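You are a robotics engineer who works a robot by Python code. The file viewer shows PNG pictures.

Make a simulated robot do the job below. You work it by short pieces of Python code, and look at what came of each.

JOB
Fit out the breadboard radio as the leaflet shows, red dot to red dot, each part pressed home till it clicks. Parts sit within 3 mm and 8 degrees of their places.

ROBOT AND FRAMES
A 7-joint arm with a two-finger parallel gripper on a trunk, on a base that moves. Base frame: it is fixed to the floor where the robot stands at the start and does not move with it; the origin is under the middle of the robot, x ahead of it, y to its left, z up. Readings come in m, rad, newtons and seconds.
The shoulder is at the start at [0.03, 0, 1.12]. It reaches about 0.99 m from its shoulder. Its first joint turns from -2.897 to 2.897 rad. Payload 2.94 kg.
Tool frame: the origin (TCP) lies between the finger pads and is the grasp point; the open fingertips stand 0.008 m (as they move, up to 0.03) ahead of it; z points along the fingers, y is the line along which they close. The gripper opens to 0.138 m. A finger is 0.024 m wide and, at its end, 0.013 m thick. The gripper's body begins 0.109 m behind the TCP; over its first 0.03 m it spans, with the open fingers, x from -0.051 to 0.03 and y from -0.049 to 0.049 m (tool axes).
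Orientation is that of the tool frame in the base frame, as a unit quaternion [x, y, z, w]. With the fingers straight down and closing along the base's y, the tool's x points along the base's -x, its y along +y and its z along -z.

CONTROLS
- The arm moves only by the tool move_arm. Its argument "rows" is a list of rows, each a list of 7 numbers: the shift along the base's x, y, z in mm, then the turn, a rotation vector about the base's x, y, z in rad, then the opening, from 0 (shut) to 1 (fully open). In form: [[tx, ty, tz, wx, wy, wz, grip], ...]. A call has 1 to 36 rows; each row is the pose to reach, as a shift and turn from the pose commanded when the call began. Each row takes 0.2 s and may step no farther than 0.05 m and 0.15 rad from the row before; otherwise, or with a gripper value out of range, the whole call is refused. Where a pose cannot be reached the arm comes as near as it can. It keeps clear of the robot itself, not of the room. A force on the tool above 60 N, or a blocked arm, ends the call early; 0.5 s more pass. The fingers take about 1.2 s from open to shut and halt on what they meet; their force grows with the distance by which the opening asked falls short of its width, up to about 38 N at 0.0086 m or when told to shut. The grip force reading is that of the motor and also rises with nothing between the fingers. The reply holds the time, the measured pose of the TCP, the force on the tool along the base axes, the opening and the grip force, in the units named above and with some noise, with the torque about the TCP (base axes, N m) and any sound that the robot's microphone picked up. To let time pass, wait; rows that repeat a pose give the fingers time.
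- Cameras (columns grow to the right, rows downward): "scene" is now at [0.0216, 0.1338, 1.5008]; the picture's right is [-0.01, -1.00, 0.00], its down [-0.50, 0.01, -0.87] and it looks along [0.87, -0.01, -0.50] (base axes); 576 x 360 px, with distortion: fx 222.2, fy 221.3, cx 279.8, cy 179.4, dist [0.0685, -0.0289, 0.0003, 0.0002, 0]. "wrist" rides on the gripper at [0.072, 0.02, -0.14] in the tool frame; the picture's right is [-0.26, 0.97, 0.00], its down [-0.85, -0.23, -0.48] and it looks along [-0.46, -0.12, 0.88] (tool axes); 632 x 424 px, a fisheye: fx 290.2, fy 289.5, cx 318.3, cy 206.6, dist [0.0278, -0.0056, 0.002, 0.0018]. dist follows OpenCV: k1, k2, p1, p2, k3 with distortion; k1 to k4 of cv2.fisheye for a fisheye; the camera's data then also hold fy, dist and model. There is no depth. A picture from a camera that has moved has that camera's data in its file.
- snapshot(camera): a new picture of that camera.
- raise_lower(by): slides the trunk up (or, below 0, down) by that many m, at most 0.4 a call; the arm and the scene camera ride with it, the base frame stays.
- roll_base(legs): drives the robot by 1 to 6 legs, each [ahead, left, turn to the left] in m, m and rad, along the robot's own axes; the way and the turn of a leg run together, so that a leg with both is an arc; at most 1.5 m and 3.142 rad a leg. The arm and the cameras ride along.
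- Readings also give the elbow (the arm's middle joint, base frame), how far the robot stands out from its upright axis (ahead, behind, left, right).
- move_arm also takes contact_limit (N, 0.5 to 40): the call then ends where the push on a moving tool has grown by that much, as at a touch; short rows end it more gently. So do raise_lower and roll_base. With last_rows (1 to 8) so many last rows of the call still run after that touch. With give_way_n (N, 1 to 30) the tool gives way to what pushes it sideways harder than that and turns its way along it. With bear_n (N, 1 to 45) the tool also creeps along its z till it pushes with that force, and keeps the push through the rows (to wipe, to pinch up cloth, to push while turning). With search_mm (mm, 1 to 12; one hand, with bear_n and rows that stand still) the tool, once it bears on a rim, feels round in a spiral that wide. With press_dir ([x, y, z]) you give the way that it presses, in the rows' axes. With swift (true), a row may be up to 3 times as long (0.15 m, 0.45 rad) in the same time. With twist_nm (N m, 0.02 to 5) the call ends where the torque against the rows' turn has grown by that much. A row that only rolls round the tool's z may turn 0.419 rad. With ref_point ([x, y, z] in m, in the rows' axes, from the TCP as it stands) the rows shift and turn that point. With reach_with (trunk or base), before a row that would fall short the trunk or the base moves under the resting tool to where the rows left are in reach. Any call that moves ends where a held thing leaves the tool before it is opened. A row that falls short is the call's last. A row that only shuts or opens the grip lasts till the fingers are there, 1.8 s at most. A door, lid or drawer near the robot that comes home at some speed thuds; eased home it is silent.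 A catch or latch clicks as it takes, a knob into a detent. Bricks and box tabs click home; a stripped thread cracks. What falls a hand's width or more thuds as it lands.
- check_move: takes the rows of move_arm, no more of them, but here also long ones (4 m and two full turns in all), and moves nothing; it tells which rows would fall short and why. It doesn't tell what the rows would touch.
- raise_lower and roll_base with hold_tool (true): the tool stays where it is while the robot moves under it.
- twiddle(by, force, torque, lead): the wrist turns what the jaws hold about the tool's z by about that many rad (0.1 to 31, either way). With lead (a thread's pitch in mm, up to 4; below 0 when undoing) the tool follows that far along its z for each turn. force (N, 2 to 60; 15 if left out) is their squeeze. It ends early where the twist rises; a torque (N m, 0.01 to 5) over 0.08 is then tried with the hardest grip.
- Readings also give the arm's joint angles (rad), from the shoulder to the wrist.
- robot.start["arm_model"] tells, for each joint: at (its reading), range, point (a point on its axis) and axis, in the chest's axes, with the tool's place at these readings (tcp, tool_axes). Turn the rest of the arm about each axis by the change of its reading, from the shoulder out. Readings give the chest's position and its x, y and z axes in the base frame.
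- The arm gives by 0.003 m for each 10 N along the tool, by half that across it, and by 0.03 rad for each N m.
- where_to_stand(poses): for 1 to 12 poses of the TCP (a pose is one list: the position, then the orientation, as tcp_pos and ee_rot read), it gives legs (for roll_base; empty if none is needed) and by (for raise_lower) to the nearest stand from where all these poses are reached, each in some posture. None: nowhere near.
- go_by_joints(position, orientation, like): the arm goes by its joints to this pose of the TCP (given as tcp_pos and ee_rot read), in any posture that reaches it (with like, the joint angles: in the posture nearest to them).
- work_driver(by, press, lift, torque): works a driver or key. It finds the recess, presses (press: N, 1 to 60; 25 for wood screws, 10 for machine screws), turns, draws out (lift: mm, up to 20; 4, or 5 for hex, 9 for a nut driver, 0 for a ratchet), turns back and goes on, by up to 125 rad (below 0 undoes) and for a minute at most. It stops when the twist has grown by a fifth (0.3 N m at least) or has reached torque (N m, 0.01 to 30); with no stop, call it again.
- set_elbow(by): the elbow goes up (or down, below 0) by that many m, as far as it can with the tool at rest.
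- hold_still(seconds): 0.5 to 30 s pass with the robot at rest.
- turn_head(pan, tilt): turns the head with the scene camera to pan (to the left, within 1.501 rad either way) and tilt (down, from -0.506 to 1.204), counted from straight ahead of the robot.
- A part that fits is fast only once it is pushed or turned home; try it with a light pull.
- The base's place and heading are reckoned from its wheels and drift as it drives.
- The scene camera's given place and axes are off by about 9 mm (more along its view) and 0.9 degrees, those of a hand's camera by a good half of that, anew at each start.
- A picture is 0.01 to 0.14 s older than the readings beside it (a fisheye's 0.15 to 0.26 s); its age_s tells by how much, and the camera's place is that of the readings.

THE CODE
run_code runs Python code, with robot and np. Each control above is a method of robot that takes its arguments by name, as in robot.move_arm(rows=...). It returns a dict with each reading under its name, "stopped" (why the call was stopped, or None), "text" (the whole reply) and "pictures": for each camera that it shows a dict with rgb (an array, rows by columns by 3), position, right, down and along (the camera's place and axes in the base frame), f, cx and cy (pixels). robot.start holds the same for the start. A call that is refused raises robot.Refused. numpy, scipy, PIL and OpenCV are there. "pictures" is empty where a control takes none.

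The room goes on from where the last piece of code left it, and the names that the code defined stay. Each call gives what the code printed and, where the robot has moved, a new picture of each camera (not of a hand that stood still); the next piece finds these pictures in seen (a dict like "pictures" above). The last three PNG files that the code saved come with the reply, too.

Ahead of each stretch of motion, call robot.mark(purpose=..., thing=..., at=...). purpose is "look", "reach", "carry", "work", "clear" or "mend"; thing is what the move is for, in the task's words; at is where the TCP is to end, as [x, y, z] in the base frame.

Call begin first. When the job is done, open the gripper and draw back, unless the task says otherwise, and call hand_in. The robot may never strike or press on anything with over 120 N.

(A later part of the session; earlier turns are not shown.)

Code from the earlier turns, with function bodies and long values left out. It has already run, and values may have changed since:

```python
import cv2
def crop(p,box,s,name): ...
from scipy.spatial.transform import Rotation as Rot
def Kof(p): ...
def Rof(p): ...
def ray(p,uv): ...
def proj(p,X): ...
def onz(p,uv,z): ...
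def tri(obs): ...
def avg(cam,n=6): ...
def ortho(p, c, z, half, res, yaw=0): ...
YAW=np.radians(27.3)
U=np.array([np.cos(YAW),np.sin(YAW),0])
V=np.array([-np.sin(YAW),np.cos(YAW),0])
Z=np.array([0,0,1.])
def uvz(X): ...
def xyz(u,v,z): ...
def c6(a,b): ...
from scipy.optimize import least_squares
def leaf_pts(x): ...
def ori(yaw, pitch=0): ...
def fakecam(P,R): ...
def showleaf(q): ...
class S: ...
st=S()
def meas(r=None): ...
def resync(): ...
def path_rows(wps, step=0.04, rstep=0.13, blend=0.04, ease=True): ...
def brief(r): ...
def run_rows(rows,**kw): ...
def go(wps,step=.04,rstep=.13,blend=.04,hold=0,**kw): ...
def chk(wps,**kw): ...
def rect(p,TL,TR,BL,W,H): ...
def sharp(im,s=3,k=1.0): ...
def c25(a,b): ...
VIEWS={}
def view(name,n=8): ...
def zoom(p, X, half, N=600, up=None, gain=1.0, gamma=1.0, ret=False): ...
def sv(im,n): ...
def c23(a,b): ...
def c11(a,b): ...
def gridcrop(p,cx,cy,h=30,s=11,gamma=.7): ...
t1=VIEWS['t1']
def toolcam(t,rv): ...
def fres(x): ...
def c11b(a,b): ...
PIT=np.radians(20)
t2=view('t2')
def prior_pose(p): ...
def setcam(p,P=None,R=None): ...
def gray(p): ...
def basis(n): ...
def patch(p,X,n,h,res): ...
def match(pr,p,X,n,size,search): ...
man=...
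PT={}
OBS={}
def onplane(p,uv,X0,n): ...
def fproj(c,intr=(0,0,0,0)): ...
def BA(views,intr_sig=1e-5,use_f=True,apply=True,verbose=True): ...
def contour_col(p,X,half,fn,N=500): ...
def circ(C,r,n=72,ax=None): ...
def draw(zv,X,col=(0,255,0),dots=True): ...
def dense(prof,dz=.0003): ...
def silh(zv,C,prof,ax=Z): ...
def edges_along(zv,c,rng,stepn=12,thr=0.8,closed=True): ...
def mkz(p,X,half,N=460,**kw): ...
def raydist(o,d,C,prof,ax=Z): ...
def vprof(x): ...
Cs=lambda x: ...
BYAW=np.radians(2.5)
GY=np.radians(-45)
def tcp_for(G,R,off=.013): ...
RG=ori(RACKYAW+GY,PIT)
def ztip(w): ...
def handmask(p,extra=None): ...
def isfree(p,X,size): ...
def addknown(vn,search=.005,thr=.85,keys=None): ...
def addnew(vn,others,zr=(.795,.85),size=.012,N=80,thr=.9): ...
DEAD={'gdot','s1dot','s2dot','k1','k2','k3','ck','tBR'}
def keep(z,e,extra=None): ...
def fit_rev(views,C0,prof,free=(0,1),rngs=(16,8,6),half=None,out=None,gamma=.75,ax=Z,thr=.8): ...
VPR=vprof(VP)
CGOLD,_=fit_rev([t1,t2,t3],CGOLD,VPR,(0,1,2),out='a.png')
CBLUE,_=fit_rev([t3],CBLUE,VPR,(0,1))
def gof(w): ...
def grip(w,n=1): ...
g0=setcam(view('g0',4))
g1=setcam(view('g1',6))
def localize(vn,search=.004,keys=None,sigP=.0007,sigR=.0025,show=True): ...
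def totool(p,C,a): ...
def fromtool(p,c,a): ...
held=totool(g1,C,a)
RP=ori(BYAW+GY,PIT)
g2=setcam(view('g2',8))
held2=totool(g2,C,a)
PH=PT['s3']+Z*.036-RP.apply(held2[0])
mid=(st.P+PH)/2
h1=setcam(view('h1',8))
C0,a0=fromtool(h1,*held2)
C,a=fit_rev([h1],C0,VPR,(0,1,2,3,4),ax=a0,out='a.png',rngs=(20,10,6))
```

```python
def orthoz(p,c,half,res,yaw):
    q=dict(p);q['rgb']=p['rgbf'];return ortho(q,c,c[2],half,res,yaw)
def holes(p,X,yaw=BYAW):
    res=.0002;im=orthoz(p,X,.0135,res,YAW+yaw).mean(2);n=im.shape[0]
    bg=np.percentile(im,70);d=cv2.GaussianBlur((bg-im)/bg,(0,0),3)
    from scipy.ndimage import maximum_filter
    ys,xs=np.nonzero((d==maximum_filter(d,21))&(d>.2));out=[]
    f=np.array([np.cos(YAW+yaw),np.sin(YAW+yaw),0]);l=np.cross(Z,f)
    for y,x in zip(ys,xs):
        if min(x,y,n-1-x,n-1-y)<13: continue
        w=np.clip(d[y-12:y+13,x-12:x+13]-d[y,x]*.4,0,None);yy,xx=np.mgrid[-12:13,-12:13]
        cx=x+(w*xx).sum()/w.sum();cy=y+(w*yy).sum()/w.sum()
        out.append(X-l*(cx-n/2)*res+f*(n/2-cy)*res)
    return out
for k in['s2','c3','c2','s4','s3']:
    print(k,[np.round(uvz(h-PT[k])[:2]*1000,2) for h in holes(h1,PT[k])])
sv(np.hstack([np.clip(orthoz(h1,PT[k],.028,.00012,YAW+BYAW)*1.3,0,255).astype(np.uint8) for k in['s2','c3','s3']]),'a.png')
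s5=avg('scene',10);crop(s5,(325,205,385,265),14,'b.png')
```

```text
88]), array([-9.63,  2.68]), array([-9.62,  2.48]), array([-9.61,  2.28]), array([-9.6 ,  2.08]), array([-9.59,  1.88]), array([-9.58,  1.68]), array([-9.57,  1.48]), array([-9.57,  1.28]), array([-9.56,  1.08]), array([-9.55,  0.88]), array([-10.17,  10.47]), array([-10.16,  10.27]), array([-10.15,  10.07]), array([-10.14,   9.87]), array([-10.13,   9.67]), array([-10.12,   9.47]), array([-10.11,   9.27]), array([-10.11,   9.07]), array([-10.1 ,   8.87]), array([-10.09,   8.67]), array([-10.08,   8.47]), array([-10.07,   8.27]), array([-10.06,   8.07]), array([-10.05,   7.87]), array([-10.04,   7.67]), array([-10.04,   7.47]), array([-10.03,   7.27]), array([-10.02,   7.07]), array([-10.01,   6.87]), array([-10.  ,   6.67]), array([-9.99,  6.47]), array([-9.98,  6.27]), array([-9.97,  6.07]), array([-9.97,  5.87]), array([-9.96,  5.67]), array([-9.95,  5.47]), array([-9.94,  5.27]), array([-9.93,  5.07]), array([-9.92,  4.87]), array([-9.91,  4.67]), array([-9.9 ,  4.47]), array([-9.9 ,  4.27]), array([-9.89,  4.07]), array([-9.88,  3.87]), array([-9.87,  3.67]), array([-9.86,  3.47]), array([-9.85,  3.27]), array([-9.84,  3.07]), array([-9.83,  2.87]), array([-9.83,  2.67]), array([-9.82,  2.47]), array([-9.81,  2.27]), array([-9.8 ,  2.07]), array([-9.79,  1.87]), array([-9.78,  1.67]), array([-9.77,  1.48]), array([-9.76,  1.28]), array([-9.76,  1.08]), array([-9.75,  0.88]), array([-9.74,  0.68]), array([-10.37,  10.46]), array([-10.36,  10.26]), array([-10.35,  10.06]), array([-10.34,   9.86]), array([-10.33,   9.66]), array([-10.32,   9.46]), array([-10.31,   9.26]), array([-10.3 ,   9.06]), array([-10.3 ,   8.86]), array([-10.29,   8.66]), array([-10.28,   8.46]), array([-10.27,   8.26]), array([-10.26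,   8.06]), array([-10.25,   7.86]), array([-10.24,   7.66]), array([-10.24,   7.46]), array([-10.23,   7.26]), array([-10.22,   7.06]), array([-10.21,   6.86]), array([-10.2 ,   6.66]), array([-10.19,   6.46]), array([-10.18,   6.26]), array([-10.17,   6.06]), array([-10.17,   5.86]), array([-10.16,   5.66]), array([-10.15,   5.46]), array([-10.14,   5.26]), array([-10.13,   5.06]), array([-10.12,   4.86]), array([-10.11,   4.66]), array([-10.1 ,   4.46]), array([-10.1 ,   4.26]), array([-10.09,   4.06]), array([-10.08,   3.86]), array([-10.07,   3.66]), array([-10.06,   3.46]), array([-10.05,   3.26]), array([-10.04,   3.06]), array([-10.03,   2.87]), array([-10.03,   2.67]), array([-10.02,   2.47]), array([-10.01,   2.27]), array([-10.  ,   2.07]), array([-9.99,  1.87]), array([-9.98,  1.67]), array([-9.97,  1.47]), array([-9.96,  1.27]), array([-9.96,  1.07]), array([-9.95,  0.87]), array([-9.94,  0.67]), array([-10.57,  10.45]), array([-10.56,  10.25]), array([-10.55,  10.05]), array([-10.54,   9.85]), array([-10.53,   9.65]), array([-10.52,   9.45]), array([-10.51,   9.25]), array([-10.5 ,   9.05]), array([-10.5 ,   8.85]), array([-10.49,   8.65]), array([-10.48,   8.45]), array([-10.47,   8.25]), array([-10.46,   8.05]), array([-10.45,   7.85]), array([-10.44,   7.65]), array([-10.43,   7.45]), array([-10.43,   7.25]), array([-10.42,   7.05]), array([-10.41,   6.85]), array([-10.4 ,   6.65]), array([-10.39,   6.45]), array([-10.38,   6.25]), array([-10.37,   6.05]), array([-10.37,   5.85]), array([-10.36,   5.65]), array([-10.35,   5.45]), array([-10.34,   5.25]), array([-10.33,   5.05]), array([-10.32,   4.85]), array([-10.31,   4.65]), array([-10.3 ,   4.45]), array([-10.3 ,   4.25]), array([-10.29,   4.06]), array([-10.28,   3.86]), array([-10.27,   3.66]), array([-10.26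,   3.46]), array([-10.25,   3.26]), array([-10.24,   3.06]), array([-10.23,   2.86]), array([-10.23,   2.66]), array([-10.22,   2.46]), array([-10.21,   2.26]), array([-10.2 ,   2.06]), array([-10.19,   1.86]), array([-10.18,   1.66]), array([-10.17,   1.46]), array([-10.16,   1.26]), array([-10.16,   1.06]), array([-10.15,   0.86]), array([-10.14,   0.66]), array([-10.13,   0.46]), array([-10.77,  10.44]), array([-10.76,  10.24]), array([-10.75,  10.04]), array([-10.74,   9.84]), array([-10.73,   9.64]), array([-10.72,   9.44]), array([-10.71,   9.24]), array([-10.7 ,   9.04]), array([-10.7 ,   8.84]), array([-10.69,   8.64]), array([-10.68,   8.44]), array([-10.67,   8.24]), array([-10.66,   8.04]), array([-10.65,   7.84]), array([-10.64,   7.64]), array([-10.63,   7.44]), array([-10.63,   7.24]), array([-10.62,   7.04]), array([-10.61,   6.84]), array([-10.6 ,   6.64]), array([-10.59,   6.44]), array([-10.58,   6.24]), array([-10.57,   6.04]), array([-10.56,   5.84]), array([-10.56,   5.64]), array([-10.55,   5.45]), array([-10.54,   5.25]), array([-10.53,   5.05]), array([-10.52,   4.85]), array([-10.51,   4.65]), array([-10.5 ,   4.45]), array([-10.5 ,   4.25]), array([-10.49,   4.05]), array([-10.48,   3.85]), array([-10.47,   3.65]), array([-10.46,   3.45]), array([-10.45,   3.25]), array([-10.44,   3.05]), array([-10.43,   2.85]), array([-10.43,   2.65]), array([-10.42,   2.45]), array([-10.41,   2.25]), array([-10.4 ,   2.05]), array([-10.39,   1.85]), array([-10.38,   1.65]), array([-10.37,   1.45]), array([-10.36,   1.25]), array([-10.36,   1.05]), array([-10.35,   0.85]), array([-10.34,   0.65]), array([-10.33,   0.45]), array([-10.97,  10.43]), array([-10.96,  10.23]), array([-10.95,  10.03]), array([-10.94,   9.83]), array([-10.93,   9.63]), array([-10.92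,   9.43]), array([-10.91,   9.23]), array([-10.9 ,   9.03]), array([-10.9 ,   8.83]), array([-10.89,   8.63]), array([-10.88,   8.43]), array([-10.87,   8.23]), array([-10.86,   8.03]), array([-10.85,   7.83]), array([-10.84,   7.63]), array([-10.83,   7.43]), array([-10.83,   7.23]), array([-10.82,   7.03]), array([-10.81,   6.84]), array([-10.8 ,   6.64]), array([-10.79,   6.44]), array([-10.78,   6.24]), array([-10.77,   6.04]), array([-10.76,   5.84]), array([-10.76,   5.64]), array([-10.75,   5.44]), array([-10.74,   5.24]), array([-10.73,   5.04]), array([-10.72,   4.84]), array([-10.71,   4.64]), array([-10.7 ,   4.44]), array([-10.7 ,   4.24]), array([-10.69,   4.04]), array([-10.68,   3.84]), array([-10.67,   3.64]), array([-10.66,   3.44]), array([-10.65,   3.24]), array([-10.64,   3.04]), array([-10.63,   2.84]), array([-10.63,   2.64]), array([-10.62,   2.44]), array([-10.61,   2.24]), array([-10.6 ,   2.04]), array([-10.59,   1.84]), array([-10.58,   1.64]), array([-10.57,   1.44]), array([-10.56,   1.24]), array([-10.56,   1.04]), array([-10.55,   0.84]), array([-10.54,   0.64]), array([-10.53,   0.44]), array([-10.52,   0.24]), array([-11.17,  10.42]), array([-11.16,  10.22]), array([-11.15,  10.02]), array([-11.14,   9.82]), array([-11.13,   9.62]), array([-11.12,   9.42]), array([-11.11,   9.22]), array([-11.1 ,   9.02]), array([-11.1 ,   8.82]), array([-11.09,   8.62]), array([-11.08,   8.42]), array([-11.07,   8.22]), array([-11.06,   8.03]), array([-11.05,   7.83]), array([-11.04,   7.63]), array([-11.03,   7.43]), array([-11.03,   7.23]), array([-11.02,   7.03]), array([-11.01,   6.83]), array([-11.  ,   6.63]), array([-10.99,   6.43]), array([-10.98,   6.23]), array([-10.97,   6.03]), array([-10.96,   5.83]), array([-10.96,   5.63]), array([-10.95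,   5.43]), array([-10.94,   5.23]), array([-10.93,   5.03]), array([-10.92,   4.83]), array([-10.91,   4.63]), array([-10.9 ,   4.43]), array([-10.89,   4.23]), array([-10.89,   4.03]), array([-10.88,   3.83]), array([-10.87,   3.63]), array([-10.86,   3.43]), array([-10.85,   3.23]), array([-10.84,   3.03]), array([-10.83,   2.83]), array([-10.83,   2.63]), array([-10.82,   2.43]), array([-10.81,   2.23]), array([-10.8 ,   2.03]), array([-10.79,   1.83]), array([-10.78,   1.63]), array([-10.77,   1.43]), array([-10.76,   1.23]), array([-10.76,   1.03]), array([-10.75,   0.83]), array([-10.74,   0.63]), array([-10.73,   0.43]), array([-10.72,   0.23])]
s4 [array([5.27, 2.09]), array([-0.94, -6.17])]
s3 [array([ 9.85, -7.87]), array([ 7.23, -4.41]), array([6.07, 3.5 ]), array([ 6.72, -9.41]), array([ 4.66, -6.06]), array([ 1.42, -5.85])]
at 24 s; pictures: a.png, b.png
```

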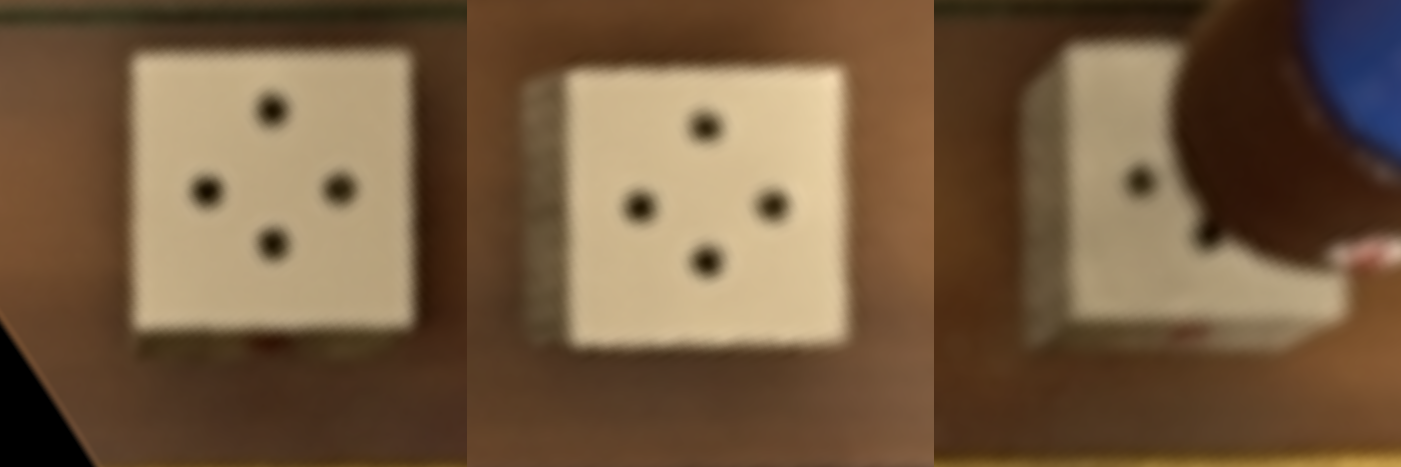

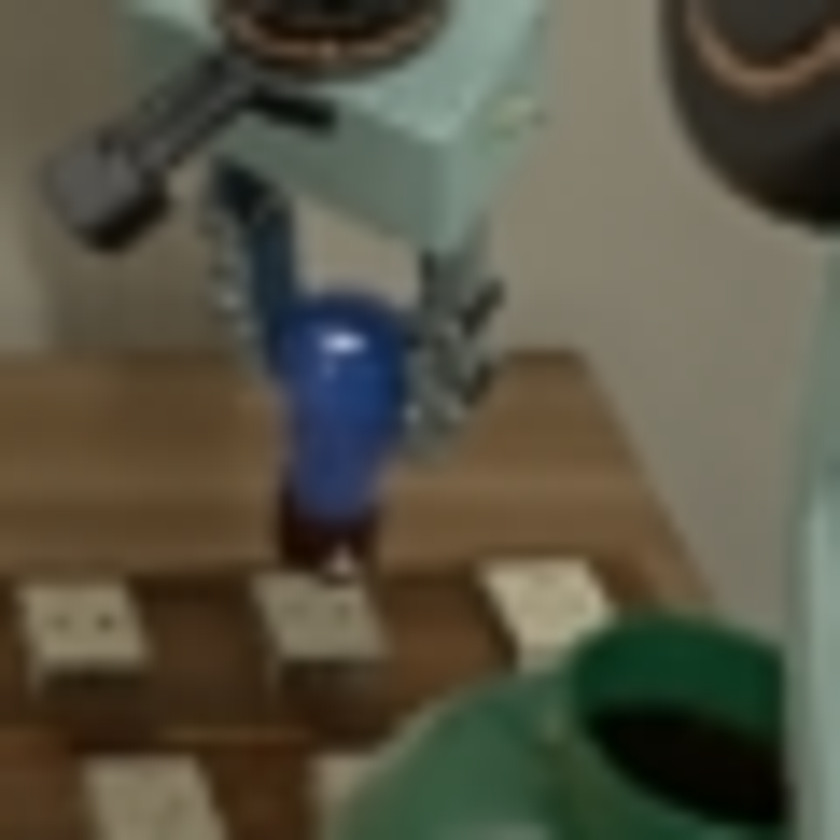

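```python
HP={'l':(0,.008),'r':(0,-.008),'b':(.0097,0),'f':(-.0065,0)}
def bvec(a,b,yaw=None):
    yaw=BYAW if yaw is None else yaw
    f=np.array([np.cos(YAW+yaw),np.sin(YAW+yaw),0]);return a*f+b*np.cross(Z,f)
def blob(p,X,rad=.003):
    for it in range(4):
        c=proj(p,X)
        if not(5<c[0]<626 and 5<c[1]<400): return None
        res=rad/15;n=22;a,b=np.meshgrid(np.arange(-n,n+1)*res,np.arange(-n,n+1)*res)
        uv=proj(p,X+a.reshape(-1,1)*U+b.reshape(-1,1)*V).astype(np.float32)
        im=cv2.remap(p['rgbf'].mean(2),uv[:,0].reshape(a.shape),uv[:,1].reshape(a.shape),cv2.INTER_CUBIC)
        rr=np.hypot(a,b);ring=im[(rr>rad*1.1)&(rr<rad*1.4)];bg=np.median(ring)
        d=(bg-im)/bg*(rr<rad*1.2)
        if d.max()<.2: return None
        w=np.clip(d-.35*d.max(),0,None);X=X+(w*a).sum()/w.sum()*U+(w*b).sum()/w.sum()*V
    if ring.std()/bg>.09 or bg<70: return None
    return X
def addholes(vn,keys):
    p=VIEWS[vn];n=0
    for k in keys:
        for h,o in HP.items():
            nm='H'+k+h;X0=PT.get(nm,PT[k]+bvec(*o));X=blob(p,X0)
            if X is not None and np.linalg.norm(X-X0)<.003:
                OBS.setdefault(nm,{})[vn]=(proj(p,X),.15);PT.setdefault(nm,X);DEAD.add(nm);n+=1
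    print('holes',n)
SK=['s1','s2','s3','s4','c1','c2','c3']
old={k:PT[k].copy() for k in SK}
PT['s2']=old['s2']+bvec((233.5-190)*.00012,-(273-233.5)*.00012)
PT['c3']=old['c3']+bvec((233.5-206)*.00012,-(706-467-233.5)*.00012)
PT['s3']=old['s3']+bvec((233.5-181)*.00012,-(1207-934-233.5)*.00012)
PT['s4']=2*PT['s3']-PT['s2'];PT['s1']=2*PT['s2']-PT['s3'];PT['c2']=onz(h1,c23(631,13),.8402)
addholes('h1',SK)
for k in SK:
    cs=[PT['H'+k+h]-bvec(*o) for h,o in HP.items() if 'H'+k+h in PT]
    if cs: PT[k]=np.mean(cs,0);print(k,len(cs),uvz(PT[k]),np.std(cs,0)*1000)
for k in ['s2','c3']: print([np.round(np.array([(PT['H'+k+h]-PT[k])@bvec(1,0),(PT['H'+k+h]-PT[k])@bvec(0,1)])*1000,2) for h in HP])
d=uvz(PT['s2']-PT['s4']);print('spacing',np.linalg.norm(d)/2,'yaw',np.degrees(np.arctan2(-d[0],d[1])))
def dot_angle(p,C,ax=Z,r=.0155,h=.0098,a0=0,out=None,span=35):
    # unwrap the base; angle counted from facing the robot, positive = turned left (ccw from above)
    f=-(U-ax*(U@ax));f/=np.linalg.norm(f);l=np.cross(ax,f)
    A,Hh=np.meshgrid(np.radians(a0+np.linspace(-span,span,281)),h+np.linspace(.008,-.008,161))
    X=C+r*(np.cos(A).reshape(-1,1)*f+np.sin(A).reshape(-1,1)*l)+Hh.reshape(-1,1)*ax
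    uv=proj(p,X).astype(np.float32);im=cv2.remap(p['rgbf'],uv[:,0].reshape(A.shape),uv[:,1].reshape(A.shape),cv2.INTER_CUBIC)
    g=im[...,0]+im[...,2];c=np.array([np.radians(a0),h])
    for i in range(8):
        m=((A-c[0])*r/.0055)**2+((Hh-c[1])/.006)**2<1
        lo=np.percentile(g[m],10);w=np.clip(g-lo-.4*(g[m].max()-lo),0,.3*(g[m].max()-lo))*m;c=np.array([(w*A).sum(),(w*Hh).sum()])/w.sum()
    im=np.clip(im*1.6,0,255).astype(np.uint8);im[::4,140]=(0,255,0)
    return np.degrees(c[0]),c[1],im
CS2,_=fit_rev([t1,t2],CGOLD+(CGOLD-CBLUE),VPR,(0,1),rngs=(10,6))
CS1,_=fit_rev([t1,t2],CGOLD+2*(CGOLD-CBLUE),VPR,(0,1),rngs=(10,6))
ims=[]
for n,p,C_ in[('blue',t2,CBLUE),('gold',t1,CGOLD),('gold',t2,CGOLD),('s2',t1,CS2),('s2',t2,CS2),('s1',t1,CS1)]:
    an,hh,im=dot_angle(p,C_);print(n,an,hh);ims.append(im)
sv(np.vstack([np.hstack(ims[:3]),np.hstack(ims[3:])]),'a.png')
sv(np.hstack([gridcrop(p,300,125,20,9,.55) for p in(g0,g1,g2,h1)]),'c.png')
```

```text
holes 13
s2 4 [ 0.9082 -0.3963  0.8402] [0.1042 0.0823 0.    ]
s3 1 [ 0.9122 -0.4717  0.8402] [0. 0. 0.]
s4 2 [ 0.9162 -0.5471  0.8402] [0.0374 0.0101 0.    ]
c2 2 [ 0.8369 -0.4032  0.8402] [0.0513 0.0181 0.    ]
c3 4 [ 0.8407 -0.4727  0.8402] [0.0978 0.0717 0.    ]
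[array([-0.12,  7.91]), array([ 0.15, -8.  ]), array([9.6, 0.1]), array([-6.43, -0.02])]
[array([-0.01,  7.95]), array([ 0.16, -7.97]), array([9.58, 0.09]), array([-6.54, -0.07])]
spacing 0.0755039262626436 yaw 3.0591053393255256
fit [0.7645 0.0752 0.8251] tilt deg [0. 0.] med mm 0.41 n 171
fit [0.7662 0.1354 0.8253] tilt deg [0. 0.] med mm 0.39 n 180
blue -2.404665174309937 0.007944586950060673
gold 4.097867473426763 0.00704767127135909
gold -3.6347858928128236 0.007258899853073592
s2 -1.7335223325117357 0.007483563076764367
s2 -7.208307823405295 0.007172387875332248
s1 -4.787140975504298 0.007167906841923242
at 24 s; pictures: a.png, c.png
```

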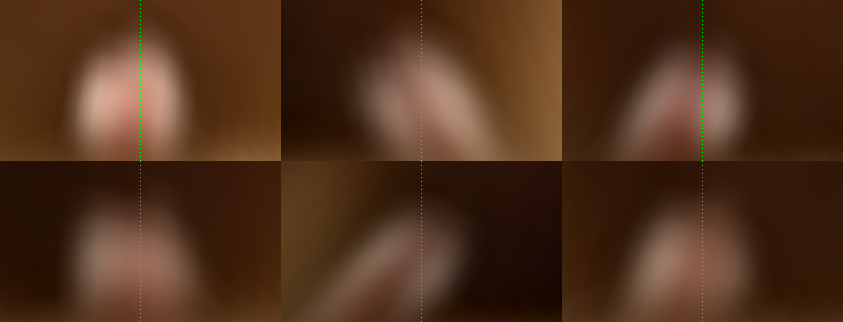

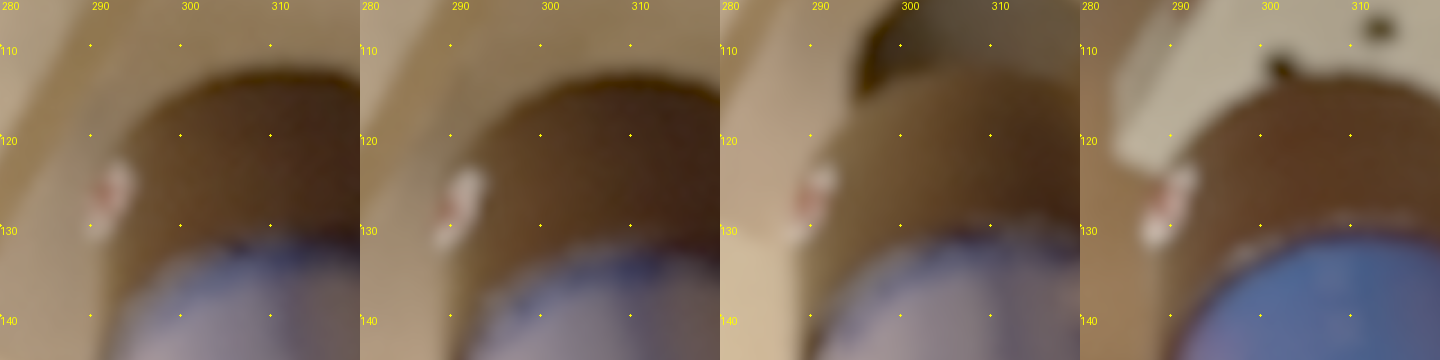

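```python
BYAW=np.radians(3.05);RACKYAW=np.radians(-1.6)
def sock_uv(p,X,search=.014):
    res=.0005;h=44;sh=int(search/res)
    a,b=np.meshgrid(np.arange(-h,h+1)*res,np.arange(-h,h+1)*res)
    T=((abs(a)<=.017)&(abs(b)<=.017)).astype(np.float32);T=cv2.GaussianBlur(T,(0,0),3)
    a,b=np.meshgrid(np.arange(-h-sh,h+sh+1)*res,np.arange(-h-sh,h+sh+1)*res)
    uv=proj(p,X+a.reshape(-1,1)*bvec(1,0)+b.reshape(-1,1)*bvec(0,1)).astype(np.float32)
    I=cv2.remap(p['rgbf'][...,1:].mean(2),uv[:,0].reshape(a.shape),uv[:,1].reshape(a.shape),cv2.INTER_CUBIC)
    top=np.percentile(I,92);I=np.clip(I,.58*top,.92*top).astype(np.float32)
    m=cv2.matchTemplate(I,T,cv2.TM_CCOEFF_NORMED);_,mx,_,(x,y)=cv2.minMaxLoc(m)
    if x in(0,2*sh) or y in(0,2*sh): return None,0
    dx=(m[y,x-1]-m[y,x+1])/(2*(m[y,x-1]+m[y,x+1]-2*mx));dy=(m[y-1,x]-m[y+1,x])/(2*(m[y-1,x]+m[y+1,x]-2*mx))
    return proj(p,X+bvec((x-sh+dx)*res,(y-sh+dy)*res)),mx
for k in SK:
    OBS[k]={};DEAD.add(k)
    if k in('s2','s3','s4','c2','c3'): OBS[k]['h1']=(proj(h1,PT[k]),.15)
    for vn in('t1','t2','t3','g1','g2'):
        if isfree(VIEWS[vn],old[k],.012):
            uv,sc=sock_uv(VIEWS[vn],old[k])
            if sc>.85: OBS[k][vn]=(uv,.3)
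    print(k,list(OBS[k]))
OBS['k2']['h1']=(np.array(c23(370,31)),.7);OBS['k3']['h1']=(np.array(c23(312,274)),.7);OBS['tBR']['h1']=(np.array(c23(800,521)),.8)
for v in OBS['tBR']: OBS['tBR'][v]=(OBS['tBR'][v][0],1.5)
X,bad=BA(['leaf2','t1','t2','t3','g1','g2','h1'],intr_sig=.005,apply=False,verbose=False);print(uvz(X['s3']),uvz(X['gdot']))
X,bad=BA(['leaf2','t1','t2','t3','g1','g2','h1']);print(bad)
for k in man:
    if k in X: print(k,uvz(X[k]))
```

```text
s1 ['t2', 't3', 'g1', 'g2']
s2 ['h1', 't1', 't2', 't3', 'g1']
s3 ['h1', 't1', 't2', 't3']
s4 ['h1', 't1', 't2']
c1 ['t1', 't2']
c2 ['h1', 't1', 't2']
c3 ['h1', 't1', 't2']
cost 72.9 t [ 0.0708  0.0176 -0.1386] [0.0007 0.0003 0.001 ] rv [ 0.0103  0.003  -0.0084] [0.0022 0.003  0.0011] intr [-0.0009 -0.0052  0.0025  0.0012] 
 fp [0.0332 0.0118 0.0006 0.0003 0.0068 0.0176 0.0282] med px 0.05 finger rms 0.88
[ 0.9129 -0.472   0.8388] [0.7472 0.0157 0.8356]
cost 75.2 t [ 0.0709  0.0179 -0.1386] [0.0006 0.0003 0.0009] rv [ 0.0111  0.0067 -0.0081] [0.0015 0.0015 0.0011] intr [ 0. -0.  0.  0.] 
 fp [0.0332 0.0118 0.0006 0.0002 0.0067 0.0175 0.0281] med px 0.05 finger rms 0.9
[[-0.0005 -0.0005  0.      0.0002  0.0003 -0.001 ]
 [ 0.0005  0.0005 -0.0001  0.0044  0.0008  0.0025]
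 [ 0.0003 -0.0004  0.0005 -0.0028 -0.0003 -0.0019]
 [-0.0002  0.0006  0.0005 -0.0007 -0.0005  0.0025]
 [-0.0004  0.0005 -0.0001 -0.0005 -0.0001 -0.0014]
 [ 0.0004 -0.0008 -0.0009 -0.0008  0.0001 -0.0005]
 [-0.      0.0001  0.      0.     -0.0002 -0.0014]]
[('Ft2_69', 't2', array([0.2, 1.9]))]
trayBR [ 0.7984 -0.2126  0.8127]
bFL [ 0.7258 -0.2883  0.8122]
s1 [ 0.9044 -0.3206  0.8395]
s2 [ 0.9086 -0.3964  0.8395]
s3 [ 0.9125 -0.4721  0.8396]
s4 [ 0.9164 -0.5478  0.8396]
c1 [ 0.8333 -0.3284  0.8395]
c2 [ 0.8371 -0.4032  0.8395]
c3 [ 0.8408 -0.473   0.8395]
k1 [ 0.761  -0.3448  0.8444]
k2 [ 0.7645 -0.4439  0.8445]
k3 [ 0.7692 -0.5448  0.8443]
gdot [0.7476 0.0155 0.8354]
s2dot [0.7487 0.0755 0.8353]
s1dot [0.7503 0.1365 0.8354]
rackFL [0.7465 0.1596 0.826 ]
ck [ 0.685  -0.043   0.8316]
lab1 [ 0.8691 -0.0787  0.8713]
lab2 [ 0.9779 -0.0469  0.8755]
lab3 [ 0.9992 -0.1164  0.8761]
tBR [ 1.0791 -0.6193  0.7984]
lfB [0.9011 0.1642 0.8908]
at 24 s; pictures: none, as the robot has not moved
```

```python
def align_rot(a,to=Z):
    c=np.cross(a,to);s=np.linalg.norm(c);return Rot.from_rotvec(c/max(s,1e-12)*np.arcsin(s))
def target_cmd(p,C,a,T,dyaw=0):
    # command that brings the held thing's base C (axis a), as seen in view p, upright to T
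    P,R=p['pose'];D=Rot.from_rotvec(Z*dyaw)*align_rot(a)
    Pn=T-D.apply(C-P)
    return p['cmd'][0]+(Pn-P),D*p['cmd'][1]
C0,a0=fromtool(h1,*held2)
C,a=fit_rev([h1],C0,VPR,(0,1,2,3,4),ax=a0,rngs=(12,8,6));print(uvz(a))
heldb=totool(h1,C,a)
Pt,Rt=target_cmd(h1,C,a,PT['s3'],np.radians(.9));print(uvz(Pt-st.P))
robot.mark(purpose='carry',thing='blue valve',at=list(map(float,Pt)))
r=go([(Pt+Z*.021,Rt,None)],step=.01)
h2=setcam(view('h2',8));addholes('h2',SK);localize('h2',keys=['s1'])
C0,a0=fromtool(h2,*heldb)
C,a=fit_rev([h2],C0,VPR,(0,1,2,3,4),ax=a0,rngs=(12,8,6),out='a.png');print(uvz(a),uvz(C-PT['s3']),uvz(C0-PT['s3']))
```

```text
fit [ 0.9067 -0.4673  0.8763] tilt deg [-0.62 -0.6 ] med mm 0.14 n 74
[-0.0098  0.0365  0.9993]
[ 0.0066 -0.008  -0.0365]
t 24.7 stop None | uvz [ 0.9106 -0.4732  0.9483] err mm [ 1.2 -2.9 -0. ] rot err [ 0.     0.002 -0.005] | F [0.2, -0.1, -1.3] T [0.02, -0.04, -0.01] w 0.0421 gf 37.7
   q [0.335, 1.105, 0.356, 1.044, -0.637, 0.819, 0.908] elbow [ 0.5237 -0.4115  1.3538] chest [ 0.1738 -0.3088  1.2196]
   >> joints allow a turn about the tool's z of: [2.793, -4.014]
holes 11
known matched 0
h2 n 11 d [-0.0017  0.0004 -0.0002 -0.      0.0015  0.0008] res 0.11 pose-cmd [-0.0004 -0.0002 -0.0003]
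fit [ 0.9107 -0.4717  0.862 ] tilt deg [-0.31 -0.5 ] med mm 0.14 n 73
[-0.0066 -0.0012  1.    ] [-0.0018  0.0004  0.0224] [-0.0016  0.0002  0.0217]
at 25 s; pictures: scene, wrist, a.png
```

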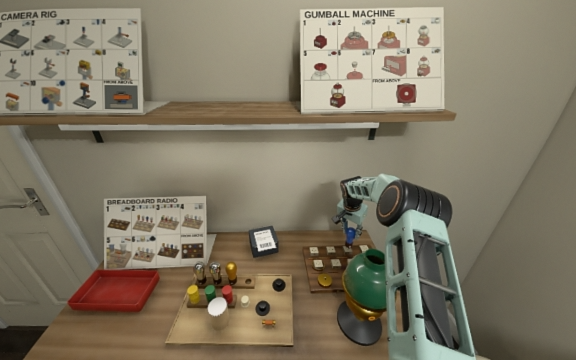

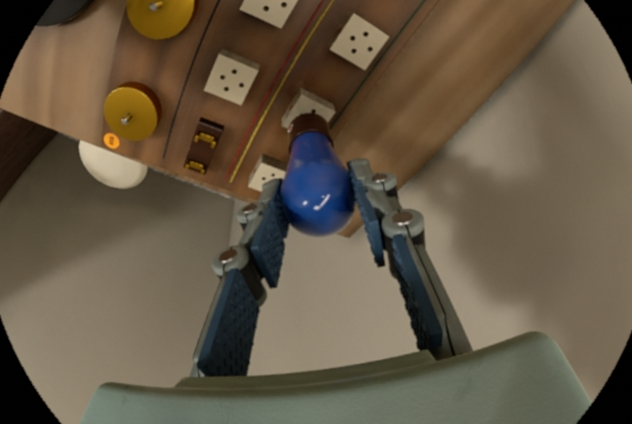

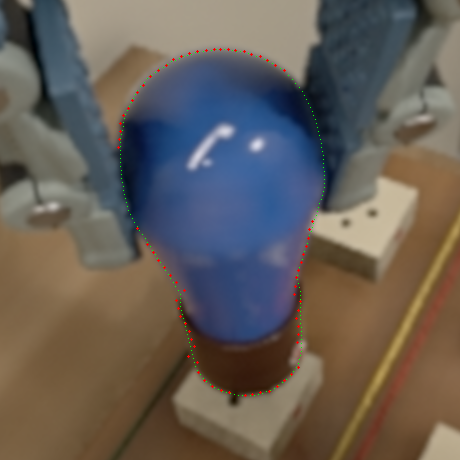

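```python
def edge1(p,a,b,ch=None):
    n=int(np.hypot(*(np.array(b)-a))*10);xs=np.linspace(a[0],b[0],n).astype(np.float32);ys=np.linspace(a[1],b[1],n).astype(np.float32)
    v=cv2.remap(p['rgbf'],xs[None],ys[None],cv2.INTER_CUBIC)[0]
    from scipy.ndimage import gaussian_filter1d as gf
    g=np.linalg.norm(gf(v,5,axis=0,order=1),axis=1);j=g.argmax();return round(float(xs[j]),1),round(float(ys[j]),1)
for n in('g1','g2','h1','h2'):
    p=VIEWS[n];print(n,edge1(p,(308,109),(308,118)),edge1(p,(310,126),(310,137)),edge1(p,(322,231),(322,245)),edge1(p,(323,128),(333,128)),edge1(p,(284,160),(292,160)))
for i in range(3):
    C,a=fit_rev([h2],C,VPR,(0,1,2,3,4),ax=a,rngs=(6,6));print(totool(h2,C,a))
C1,a1=fromtool(h1,*totool(h2,C,a))
C1,a1=fit_rev([h1],C1,VPR,(0,1,2,3,4),ax=a1,rngs=(6,6));print(totool(h1,C1,a1))
C1,a1=fit_rev([g1],CBLUE,VPR,(0,1,2,3,4),rngs=(6,6,6));print(totool(g1,C1,a1))
C1,a1=fit_rev([g0],CBLUE,VPR,(0,1,2,3,4),rngs=(6,6,6));print(totool(g0,C1,a1))
```

```text
g1 (308.0, 112.7) (310.0, 135.9) (322.0, 240.8) (329.9, 128.0) (291.0, 160.0)
g2 (308.0, 112.1) (310.0, 132.3) (322.0, 235.4) (328.5, 128.0) (289.9, 160.0)
h1 (308.0, 112.8) (310.0, 132.1) (322.0, 235.8) (327.4, 128.0) (288.4, 160.0)
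h2 (308.0, 112.8) (310.0, 132.1) (322.0, 235.6) (331.3, 128.0) (288.5, 160.0)
fit [ 0.9108 -0.4717  0.8619] tilt deg [0.08 0.01] med mm 0.19 n 74
(array([ 0.0245, -0.0015,  0.0826]), array([-0.3058,  0.0143, -0.952 ]))
fit [ 0.9107 -0.4716  0.8621] tilt deg [-0.1  -0.07] med mm 0.13 n 72
(array([ 0.0246, -0.0016,  0.0824]), array([-0.3038,  0.0147, -0.9526]))
fit [ 0.9107 -0.4717  0.8618] tilt deg [0.08 0.16] med mm 0.18 n 74
(array([ 0.0245, -0.0016,  0.0827]), array([-0.3067,  0.0155, -0.9517]))
fit [ 0.9067 -0.4673  0.8763] tilt deg [0.24 0.36] med mm 0.14 n 70
(array([ 0.0245, -0.0017,  0.0832]), array([-0.3138,  0.0166, -0.9493]))
fit [ 0.7611 -0.0448  0.8261] tilt deg [-0.46 -0.5 ] med mm 0.17 n 74
(array([ 0.0251, -0.0004,  0.0788]), array([-0.3313, -0.0015, -0.9435]))
fit [ 0.7608 -0.0451  0.825 ] tilt deg [-0.14  0.09] med mm 0.31 n 105
(array([0.0252, 0.0004, 0.0813]), array([-0.3417, -0.0005, -0.9398]))
at 25 s; pictures: none, as the robot has not moved
```

```python
C0,a0=fromtool(h2,*heldb)
Pt,Rt=target_cmd(h2,C0,a0,PT['s3']);print(uvz(Pt-st.P))
r=go([(Pt+Z*.019,Rt,None),(Pt-Z*.002,None,None)],step=.002,blend=.001,contact_limit=4)
def heldstate(name,hd,T,prof=VPR,out='a.png',keys=SK,free=(0,1,2,3,4),n=6):
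    p=setcam(view(name,n));addholes(name,keys);localize(name,keys=['s1'])
    C0,a0=fromtool(p,*hd)
    C,a=fit_rev([p],C0,prof,free,ax=a0,rngs=(14,8,6),out=out);print('axis',uvz(a),'seen-T mm',uvz(C-T)*1000,'rigid-T mm',uvz(C0-T)*1000)
    return p,C,a
p,C,a=heldstate('h3',heldb,PT['s3'])
```

```text
[ 0.0014  0.0004 -0.0217]
t 27.8 stop None | uvz [ 0.9123 -0.4707  0.9258] err mm [ 1.5 -0.8  1.2] rot err [-0.004 -0.    -0.004] | F [0.2, -0.3, 2.2] T [-0.05, 0.04, 0.0] w 0.0421 gf 37.7
   q [0.314, 1.143, 0.332, 1.031, -0.649, 0.789, 0.929] elbow [ 0.5322 -0.4081  1.3408] chest [ 0.1732 -0.3086  1.2197]
   >> joints allow a turn about the tool's z of: [2.793, -4.014]
holes 9
known matched 0
h3 n 9 d [-0.001  -0.0001  0.0003 -0.0002  0.0012  0.0005] res 0.14 pose-cmd [0.     0.0004 0.001 ]
fit [ 0.9129 -0.472   0.839 ] tilt deg [-0.23 -0.47] med mm 0.22 n 72
axis [-0.0084  0.0097  0.9999] seen-T mm [ 0.4475  0.1234 -0.5563] rigid-T mm [ 0.4455  0.0297 -0.7093]
at 28 s; pictures: scene, wrist, a.png
```

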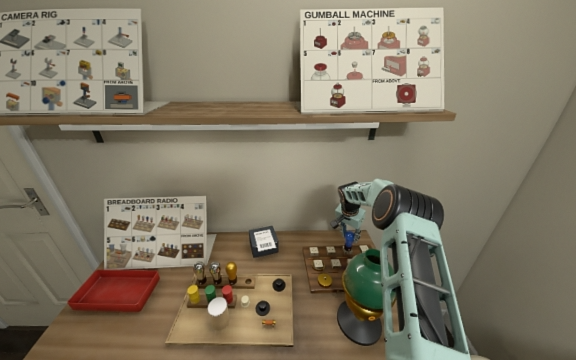

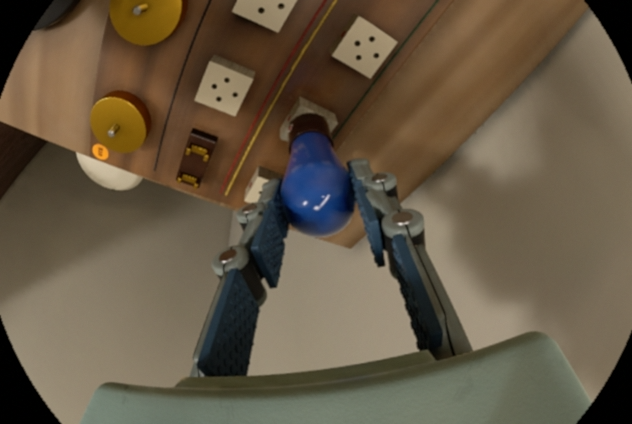

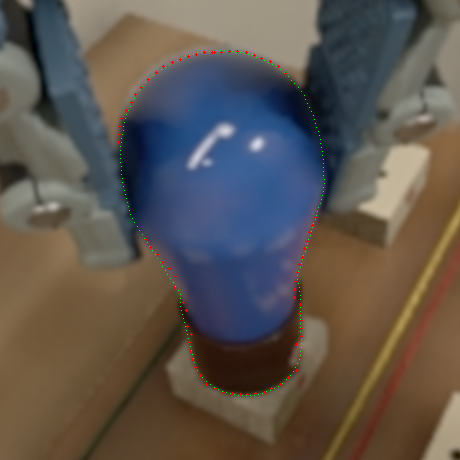

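```python
robot.mark(purpose='work',thing='blue valve',at=list(map(float,st.P-Z*.003)))
r=go([(st.P-Z*.007,None,None)],step=.001,contact_limit=18)
print(r['text'])
p,C,a=heldstate('h4',heldb,PT['s3'])
```

```text
t 29.8 stop None | uvz [ 0.9129 -0.4718  0.9242] err mm [ 2.  -2.   6.6] rot err [ 0.002 -0.003 -0.003] | F [1.0, -0.6, 12.3] T [0.0, 0.13, 0.04] w 0.0421 gf 37.5
   q [0.316, 1.147, 0.33, 1.03, -0.648, 0.784, 0.927] elbow [ 0.5307 -0.4047  1.3393] chest [ 0.1719 -0.3075  1.2201]
   >> joints allow a turn about the tool's z of: [2.793, -4.014]
   >> heard: snap
time_s: 29.8
tcp_pos: [1.0276, -0.0006, 0.9242]
ee_rot: [0.126, 0.979, -0.011, 0.162]
contact_force: [1.0, -0.6, 12.3]
torque: [0.0, 0.13, 0.04]
gripper_width: 0.0421
gripper_force: 37.5
joint angles: [0.316, 1.147, 0.33, 1.03, -0.648, 0.784, 0.927]
elbow: [0.6572, -0.1162, 1.3393]
joints allow a turn about the tool's z of: [2.793, -4.014]
trunk travel left (down, up): [-0.44, 0.014]
robot x, y, heading: [0.2923, -0.193, 0.469]
stands out: [0.778, 0.283, 0.283, 0.283]
chest position: [0.2938, -0.1944, 1.2201]
chest axes: [[0.8927, 0.4506, 0.0014], [-0.4506, 0.8927, -0.0001], [-0.0013, -0.0005, 1.0]]
head pan, tilt: [-0.012, 0.52]
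heard: snap
holes 9
known matched 0
h4 n 9 d [-0.001  -0.0001  0.0019 -0.0001  0.0023  0.0012] res 0.2 pose-cmd [ 0.0003 -0.0008  0.0066]
fit [ 0.9132 -0.4727  0.8375] tilt deg [ 0.13 -0.09] med mm 0.17 n 71
axis [-0.0057  0.0006  1.    ] seen-T mm [ 0.7234 -0.6336 -2.0674] rigid-T mm [ 1.0549 -0.9229 -2.0641]
at 30 s; pictures: scene, wrist, a.png
```

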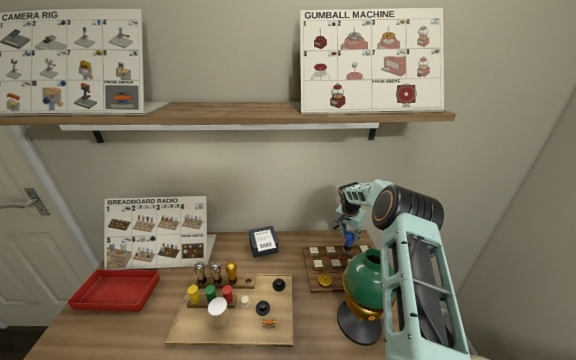

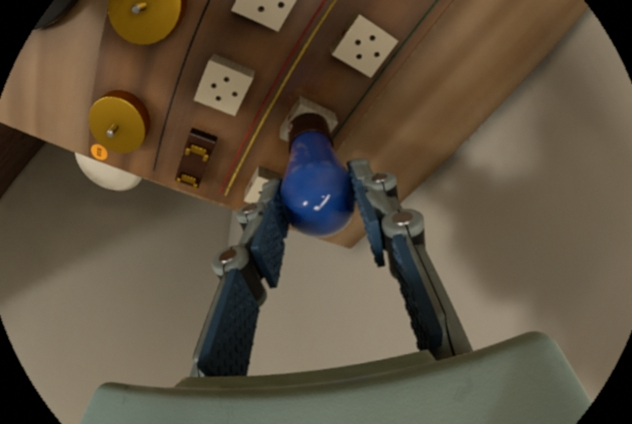

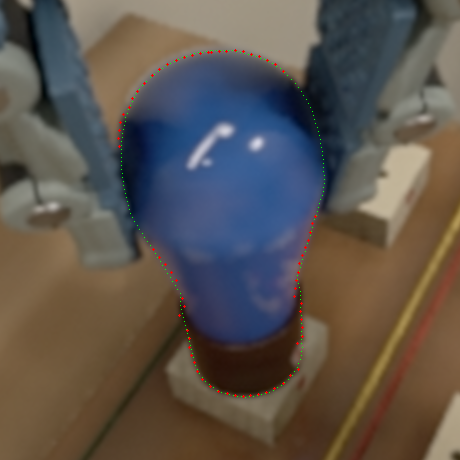

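```python
r=go([(st.P+Z*.0083,None,None)],step=.003,hold=2)
```

```text
t 31.1 stop None | uvz [ 0.913  -0.4719  0.9242] err mm [ 2.1 -2.1 -1.7] rot err [-0.002 -0.005 -0.006] | F [0.7, -1.5, 0.1] T [0.04, -0.11, 0.01] w 0.0421 gf 37.7
   q [0.314, 1.141, 0.328, 1.035, -0.646, 0.782, 0.927] elbow [ 0.5338 -0.4047  1.338 ] chest [ 0.174 -0.309  1.219]
   >> mean force: [0.21, -2.27, -0.48]
   >> joints allow a turn about the tool's z of: [2.793, -4.014]
at 31 s; pictures: scene, wrist
```

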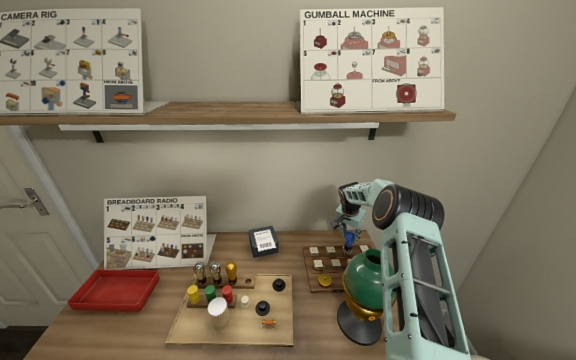

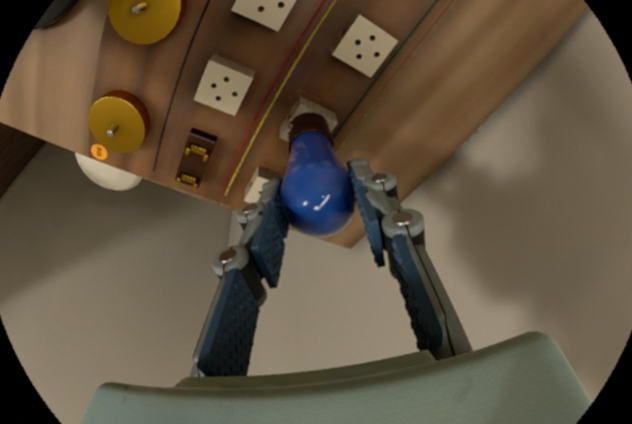

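```python
r=go([(st.P+Z*.0018+np.array([0,-.0006,0]),None,None)],step=.003,hold=2)
p,C,a=heldstate('h5',heldb,PT['s3'])
```

```text
t 31.8 stop None | uvz [ 0.913  -0.4719  0.9242] err mm [ 2.4 -1.5 -3.5] rot err [ 0.    -0.001 -0.003] | F [3.7, -0.3, -5.4] T [0.05, -0.18, 0.0] w 0.0421 gf 38.0
   q [0.316, 1.138, 0.328, 1.04, -0.646, 0.778, 0.927] elbow [ 0.5274 -0.4105  1.3453] chest [ 0.1748 -0.309   1.2193]
   >> mean force: [2.67, -0.68, -4.61]
   >> joints allow a turn about the tool's z of: [2.793, -4.014]
holes 9
known matched 0
h5 n 9 d [-0.0011  0.0003 -0.0009 -0.      0.0007  0.0011] res 0.09 pose-cmd [ 0.0005 -0.0001 -0.0029]
fit [ 0.9131 -0.4725  0.8385] tilt deg [-0.25 -0.31] med mm 0.19 n 73
axis [-0.0089  0.0076  0.9999] seen-T mm [ 0.5548 -0.3822 -1.0505] rigid-T mm [ 0.9436 -0.8005 -1.458 ]
at 32 s; pictures: scene, wrist, a.png
```

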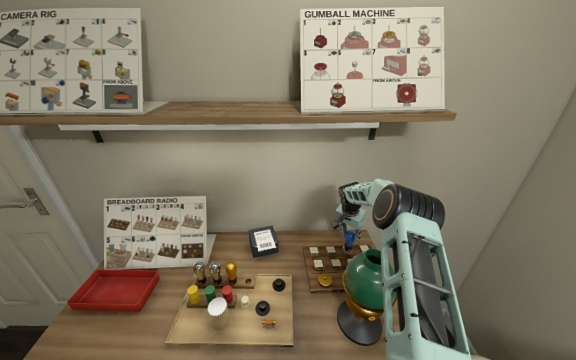

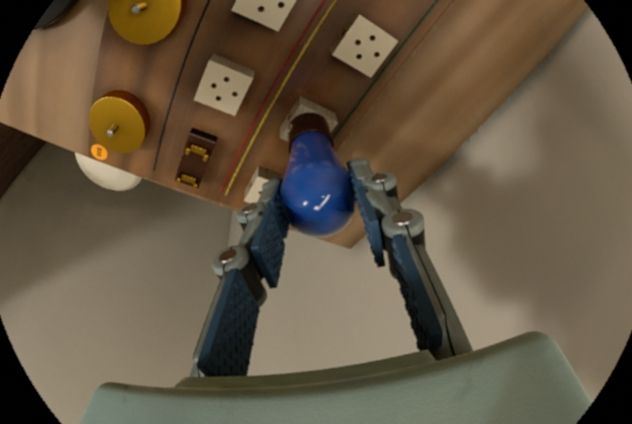

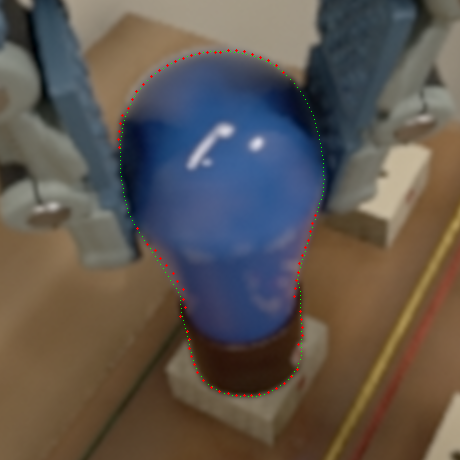

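```python
def arc(Pend,Rend,ztop,g=None,k=.06):
    a=np.r_[st.P[:2],ztop];b=np.r_[Pend[:2],ztop]
    return [(a,st.R,st.g),(b,Rend,g),(Pend,Rend,g)]
def release(w,thing,dz=-.002):
    robot.mark(purpose='clear',thing=thing,at=list(map(float,st.P)))
    g=gof(w);return run_rows([[0,0,dz*1000,0,0,0,g]]*3)
r=release(.058,'blue valve')
PG=tcp_for(CGOLD+Z*.070,RG)
robot.mark(purpose='reach',thing='gold valve',at=list(map(float,PG)))
r=go(arc(PG,RG,1.02,gof(.058)),blend=.05)
def atgrasp(name,C0,prof,out='a.png'):
    p=setcam(view(name,6));localize(name)
    C,a=fit_rev([p],C0,prof,(0,1),out=out);print('in tool',totool(p,C,a));return p,C
p,C=atgrasp('gg0',CGOLD,VPR)
```

```text
t 32.6 stop None | uvz [ 0.9118 -0.4709  0.9254] err mm [ 1.2 -0.6 -0.3] rot err [ 0.    -0.001 -0.003] | F [0.0, 0.0, -0.5] T [0.04, -0.04, -0.01] w 0.0572 gf 0.1
   q [0.314, 1.14, 0.328, 1.038, -0.644, 0.78, 0.927] elbow [ 0.5311 -0.4071  1.3406] chest [ 0.1735 -0.3086  1.2195]
   >> mean force: [0.52, -0.18, 0.18]
   >> joints allow a turn about the tool's z of: [2.793, -4.014]
t 36.8 stop None | uvz [0.7613 0.0174 0.9078] err mm [ 1.4 -0.8  0.6] rot err [-0.     0.     0.001] | F [-0.1, -0.3, 0.0] T [0.03, -0.01, 0.0] w 0.0572 gf 0.1
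   q [-0.545, 1.117, 0.26, 1.143, -0.717, 0.986, 1.89] elbow [ 0.4874 -0.1314  1.3517] chest [ 0.1736 -0.3088  1.2198]
   >> joints allow a turn about the tool's z of: [1.92, -5.061]
known matched 9
gg0 n 9 d [ 0.0003 -0.0006  0.0003 -0.0018  0.0009 -0.    ] res 0.54 pose-cmd [ 0.0011 -0.0006 -0.0002]
fit [0.7628 0.0144 0.8249] tilt deg [0. 0.] med mm 0.33 n 88
in tool (array([ 0.0248, -0.0007,  0.0783]), array([-0.3425, -0.0023, -0.9395]))
at 37 s; pictures: scene, wrist, a.png
```

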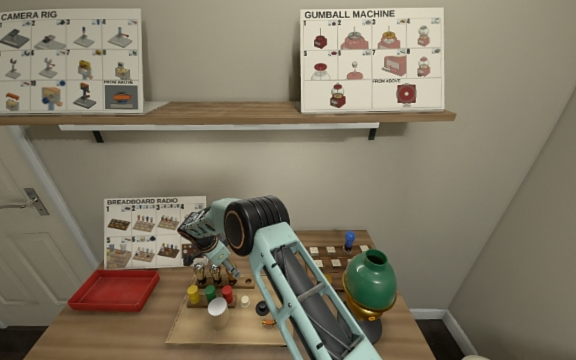

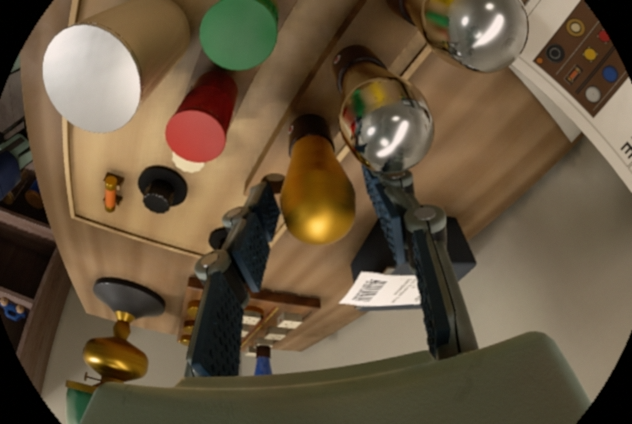

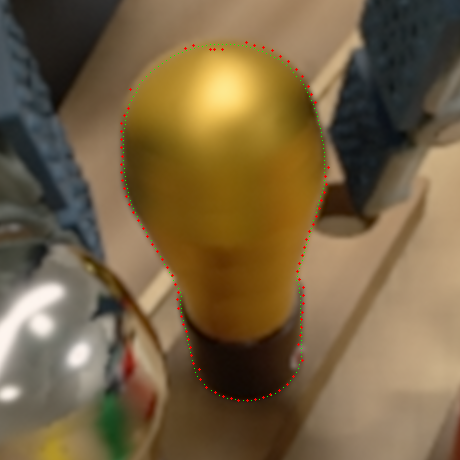

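```python
def lift_carry(Pend,Rend,ztop,slow=.02,blend=.045):
    P0=st.P.copy();n=3
    rows=[[0,0,slow*1000*f,0,0,0,st.g] for f in(.15,.5,1.0)]
    st.P=P0+Z*slow
    r2=path_rows(arc(Pend,Rend,ztop),blend=blend)
    st.P=P0
    for q in r2:q[2]+=slow*1000
    return run_rows(rows+r2)
hd=totool(p,C,Z)
r=grip(.033)
g1_=view('gg1',4)
RP=ori(BYAW+GY,PIT)
T=PT['s1'];Pt=T-RP.apply(hd[0])
robot.mark(purpose='carry',thing='gold valve',at=list(map(float,Pt)))
r=lift_carry(Pt+Z*.026,RP,1.005)
p,C,a=heldstate('gh1',hd,T);print(totool(p,C,a))
```

```text
t 37.8 stop None | uvz [0.7612 0.0172 0.9081] err mm [ 1.3 -1.   0.9] rot err [-0.001 -0.001  0.001] | F [-0.3, 0.5, -0.5] T [0.03, -0.01, 0.0] w 0.0417 gf 33.5
   q [-0.545, 1.115, 0.26, 1.145, -0.717, 0.986, 1.892] elbow [ 0.4874 -0.1314  1.3517] chest [ 0.1736 -0.3087  1.2198]
   >> mean force: [0.02, 0.13, 0.06]
   >> joints allow a turn about the tool's z of: [1.92, -5.061]
t 41.5 stop None | uvz [ 0.9024 -0.3206  0.9466] err mm [ 0.1 -2.9 -0.9] rot err [-0.001  0.003 -0.003] | F [0.2, 0.3, 0.0] T [0.04, -0.03, 0.01] w 0.0417 gf 32.9
   q [0.066, 1.051, 0.295, 1.15, -0.705, 0.827, 1.234] elbow [ 0.5323 -0.3246  1.3723] chest [ 0.1736 -0.3087  1.22  ]
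   >> joints allow a turn about the tool's z of: [2.618, -4.363]
holes 16
known matched 0
gh1 n 16 d [-0.0002  0.0003  0.0007 -0.0039 -0.0008 -0.0052] res 0.42 pose-cmd [ 0.0003 -0.0011  0.0007]
fit [ 0.9039 -0.3221  0.8671] tilt deg [-0.72  0.4 ] med mm 0.17 n 74
axis [0.0095 0.015  0.9998] seen-T mm [-0.4837 -1.5648 27.6164] rigid-T mm [-0.0604 -1.4928 26.7039]
(array([ 0.0247, -0.0011,  0.0773]), array([-0.3393,  0.0117, -0.9406]))
at 41 s; pictures: scene, wrist, a.png
```

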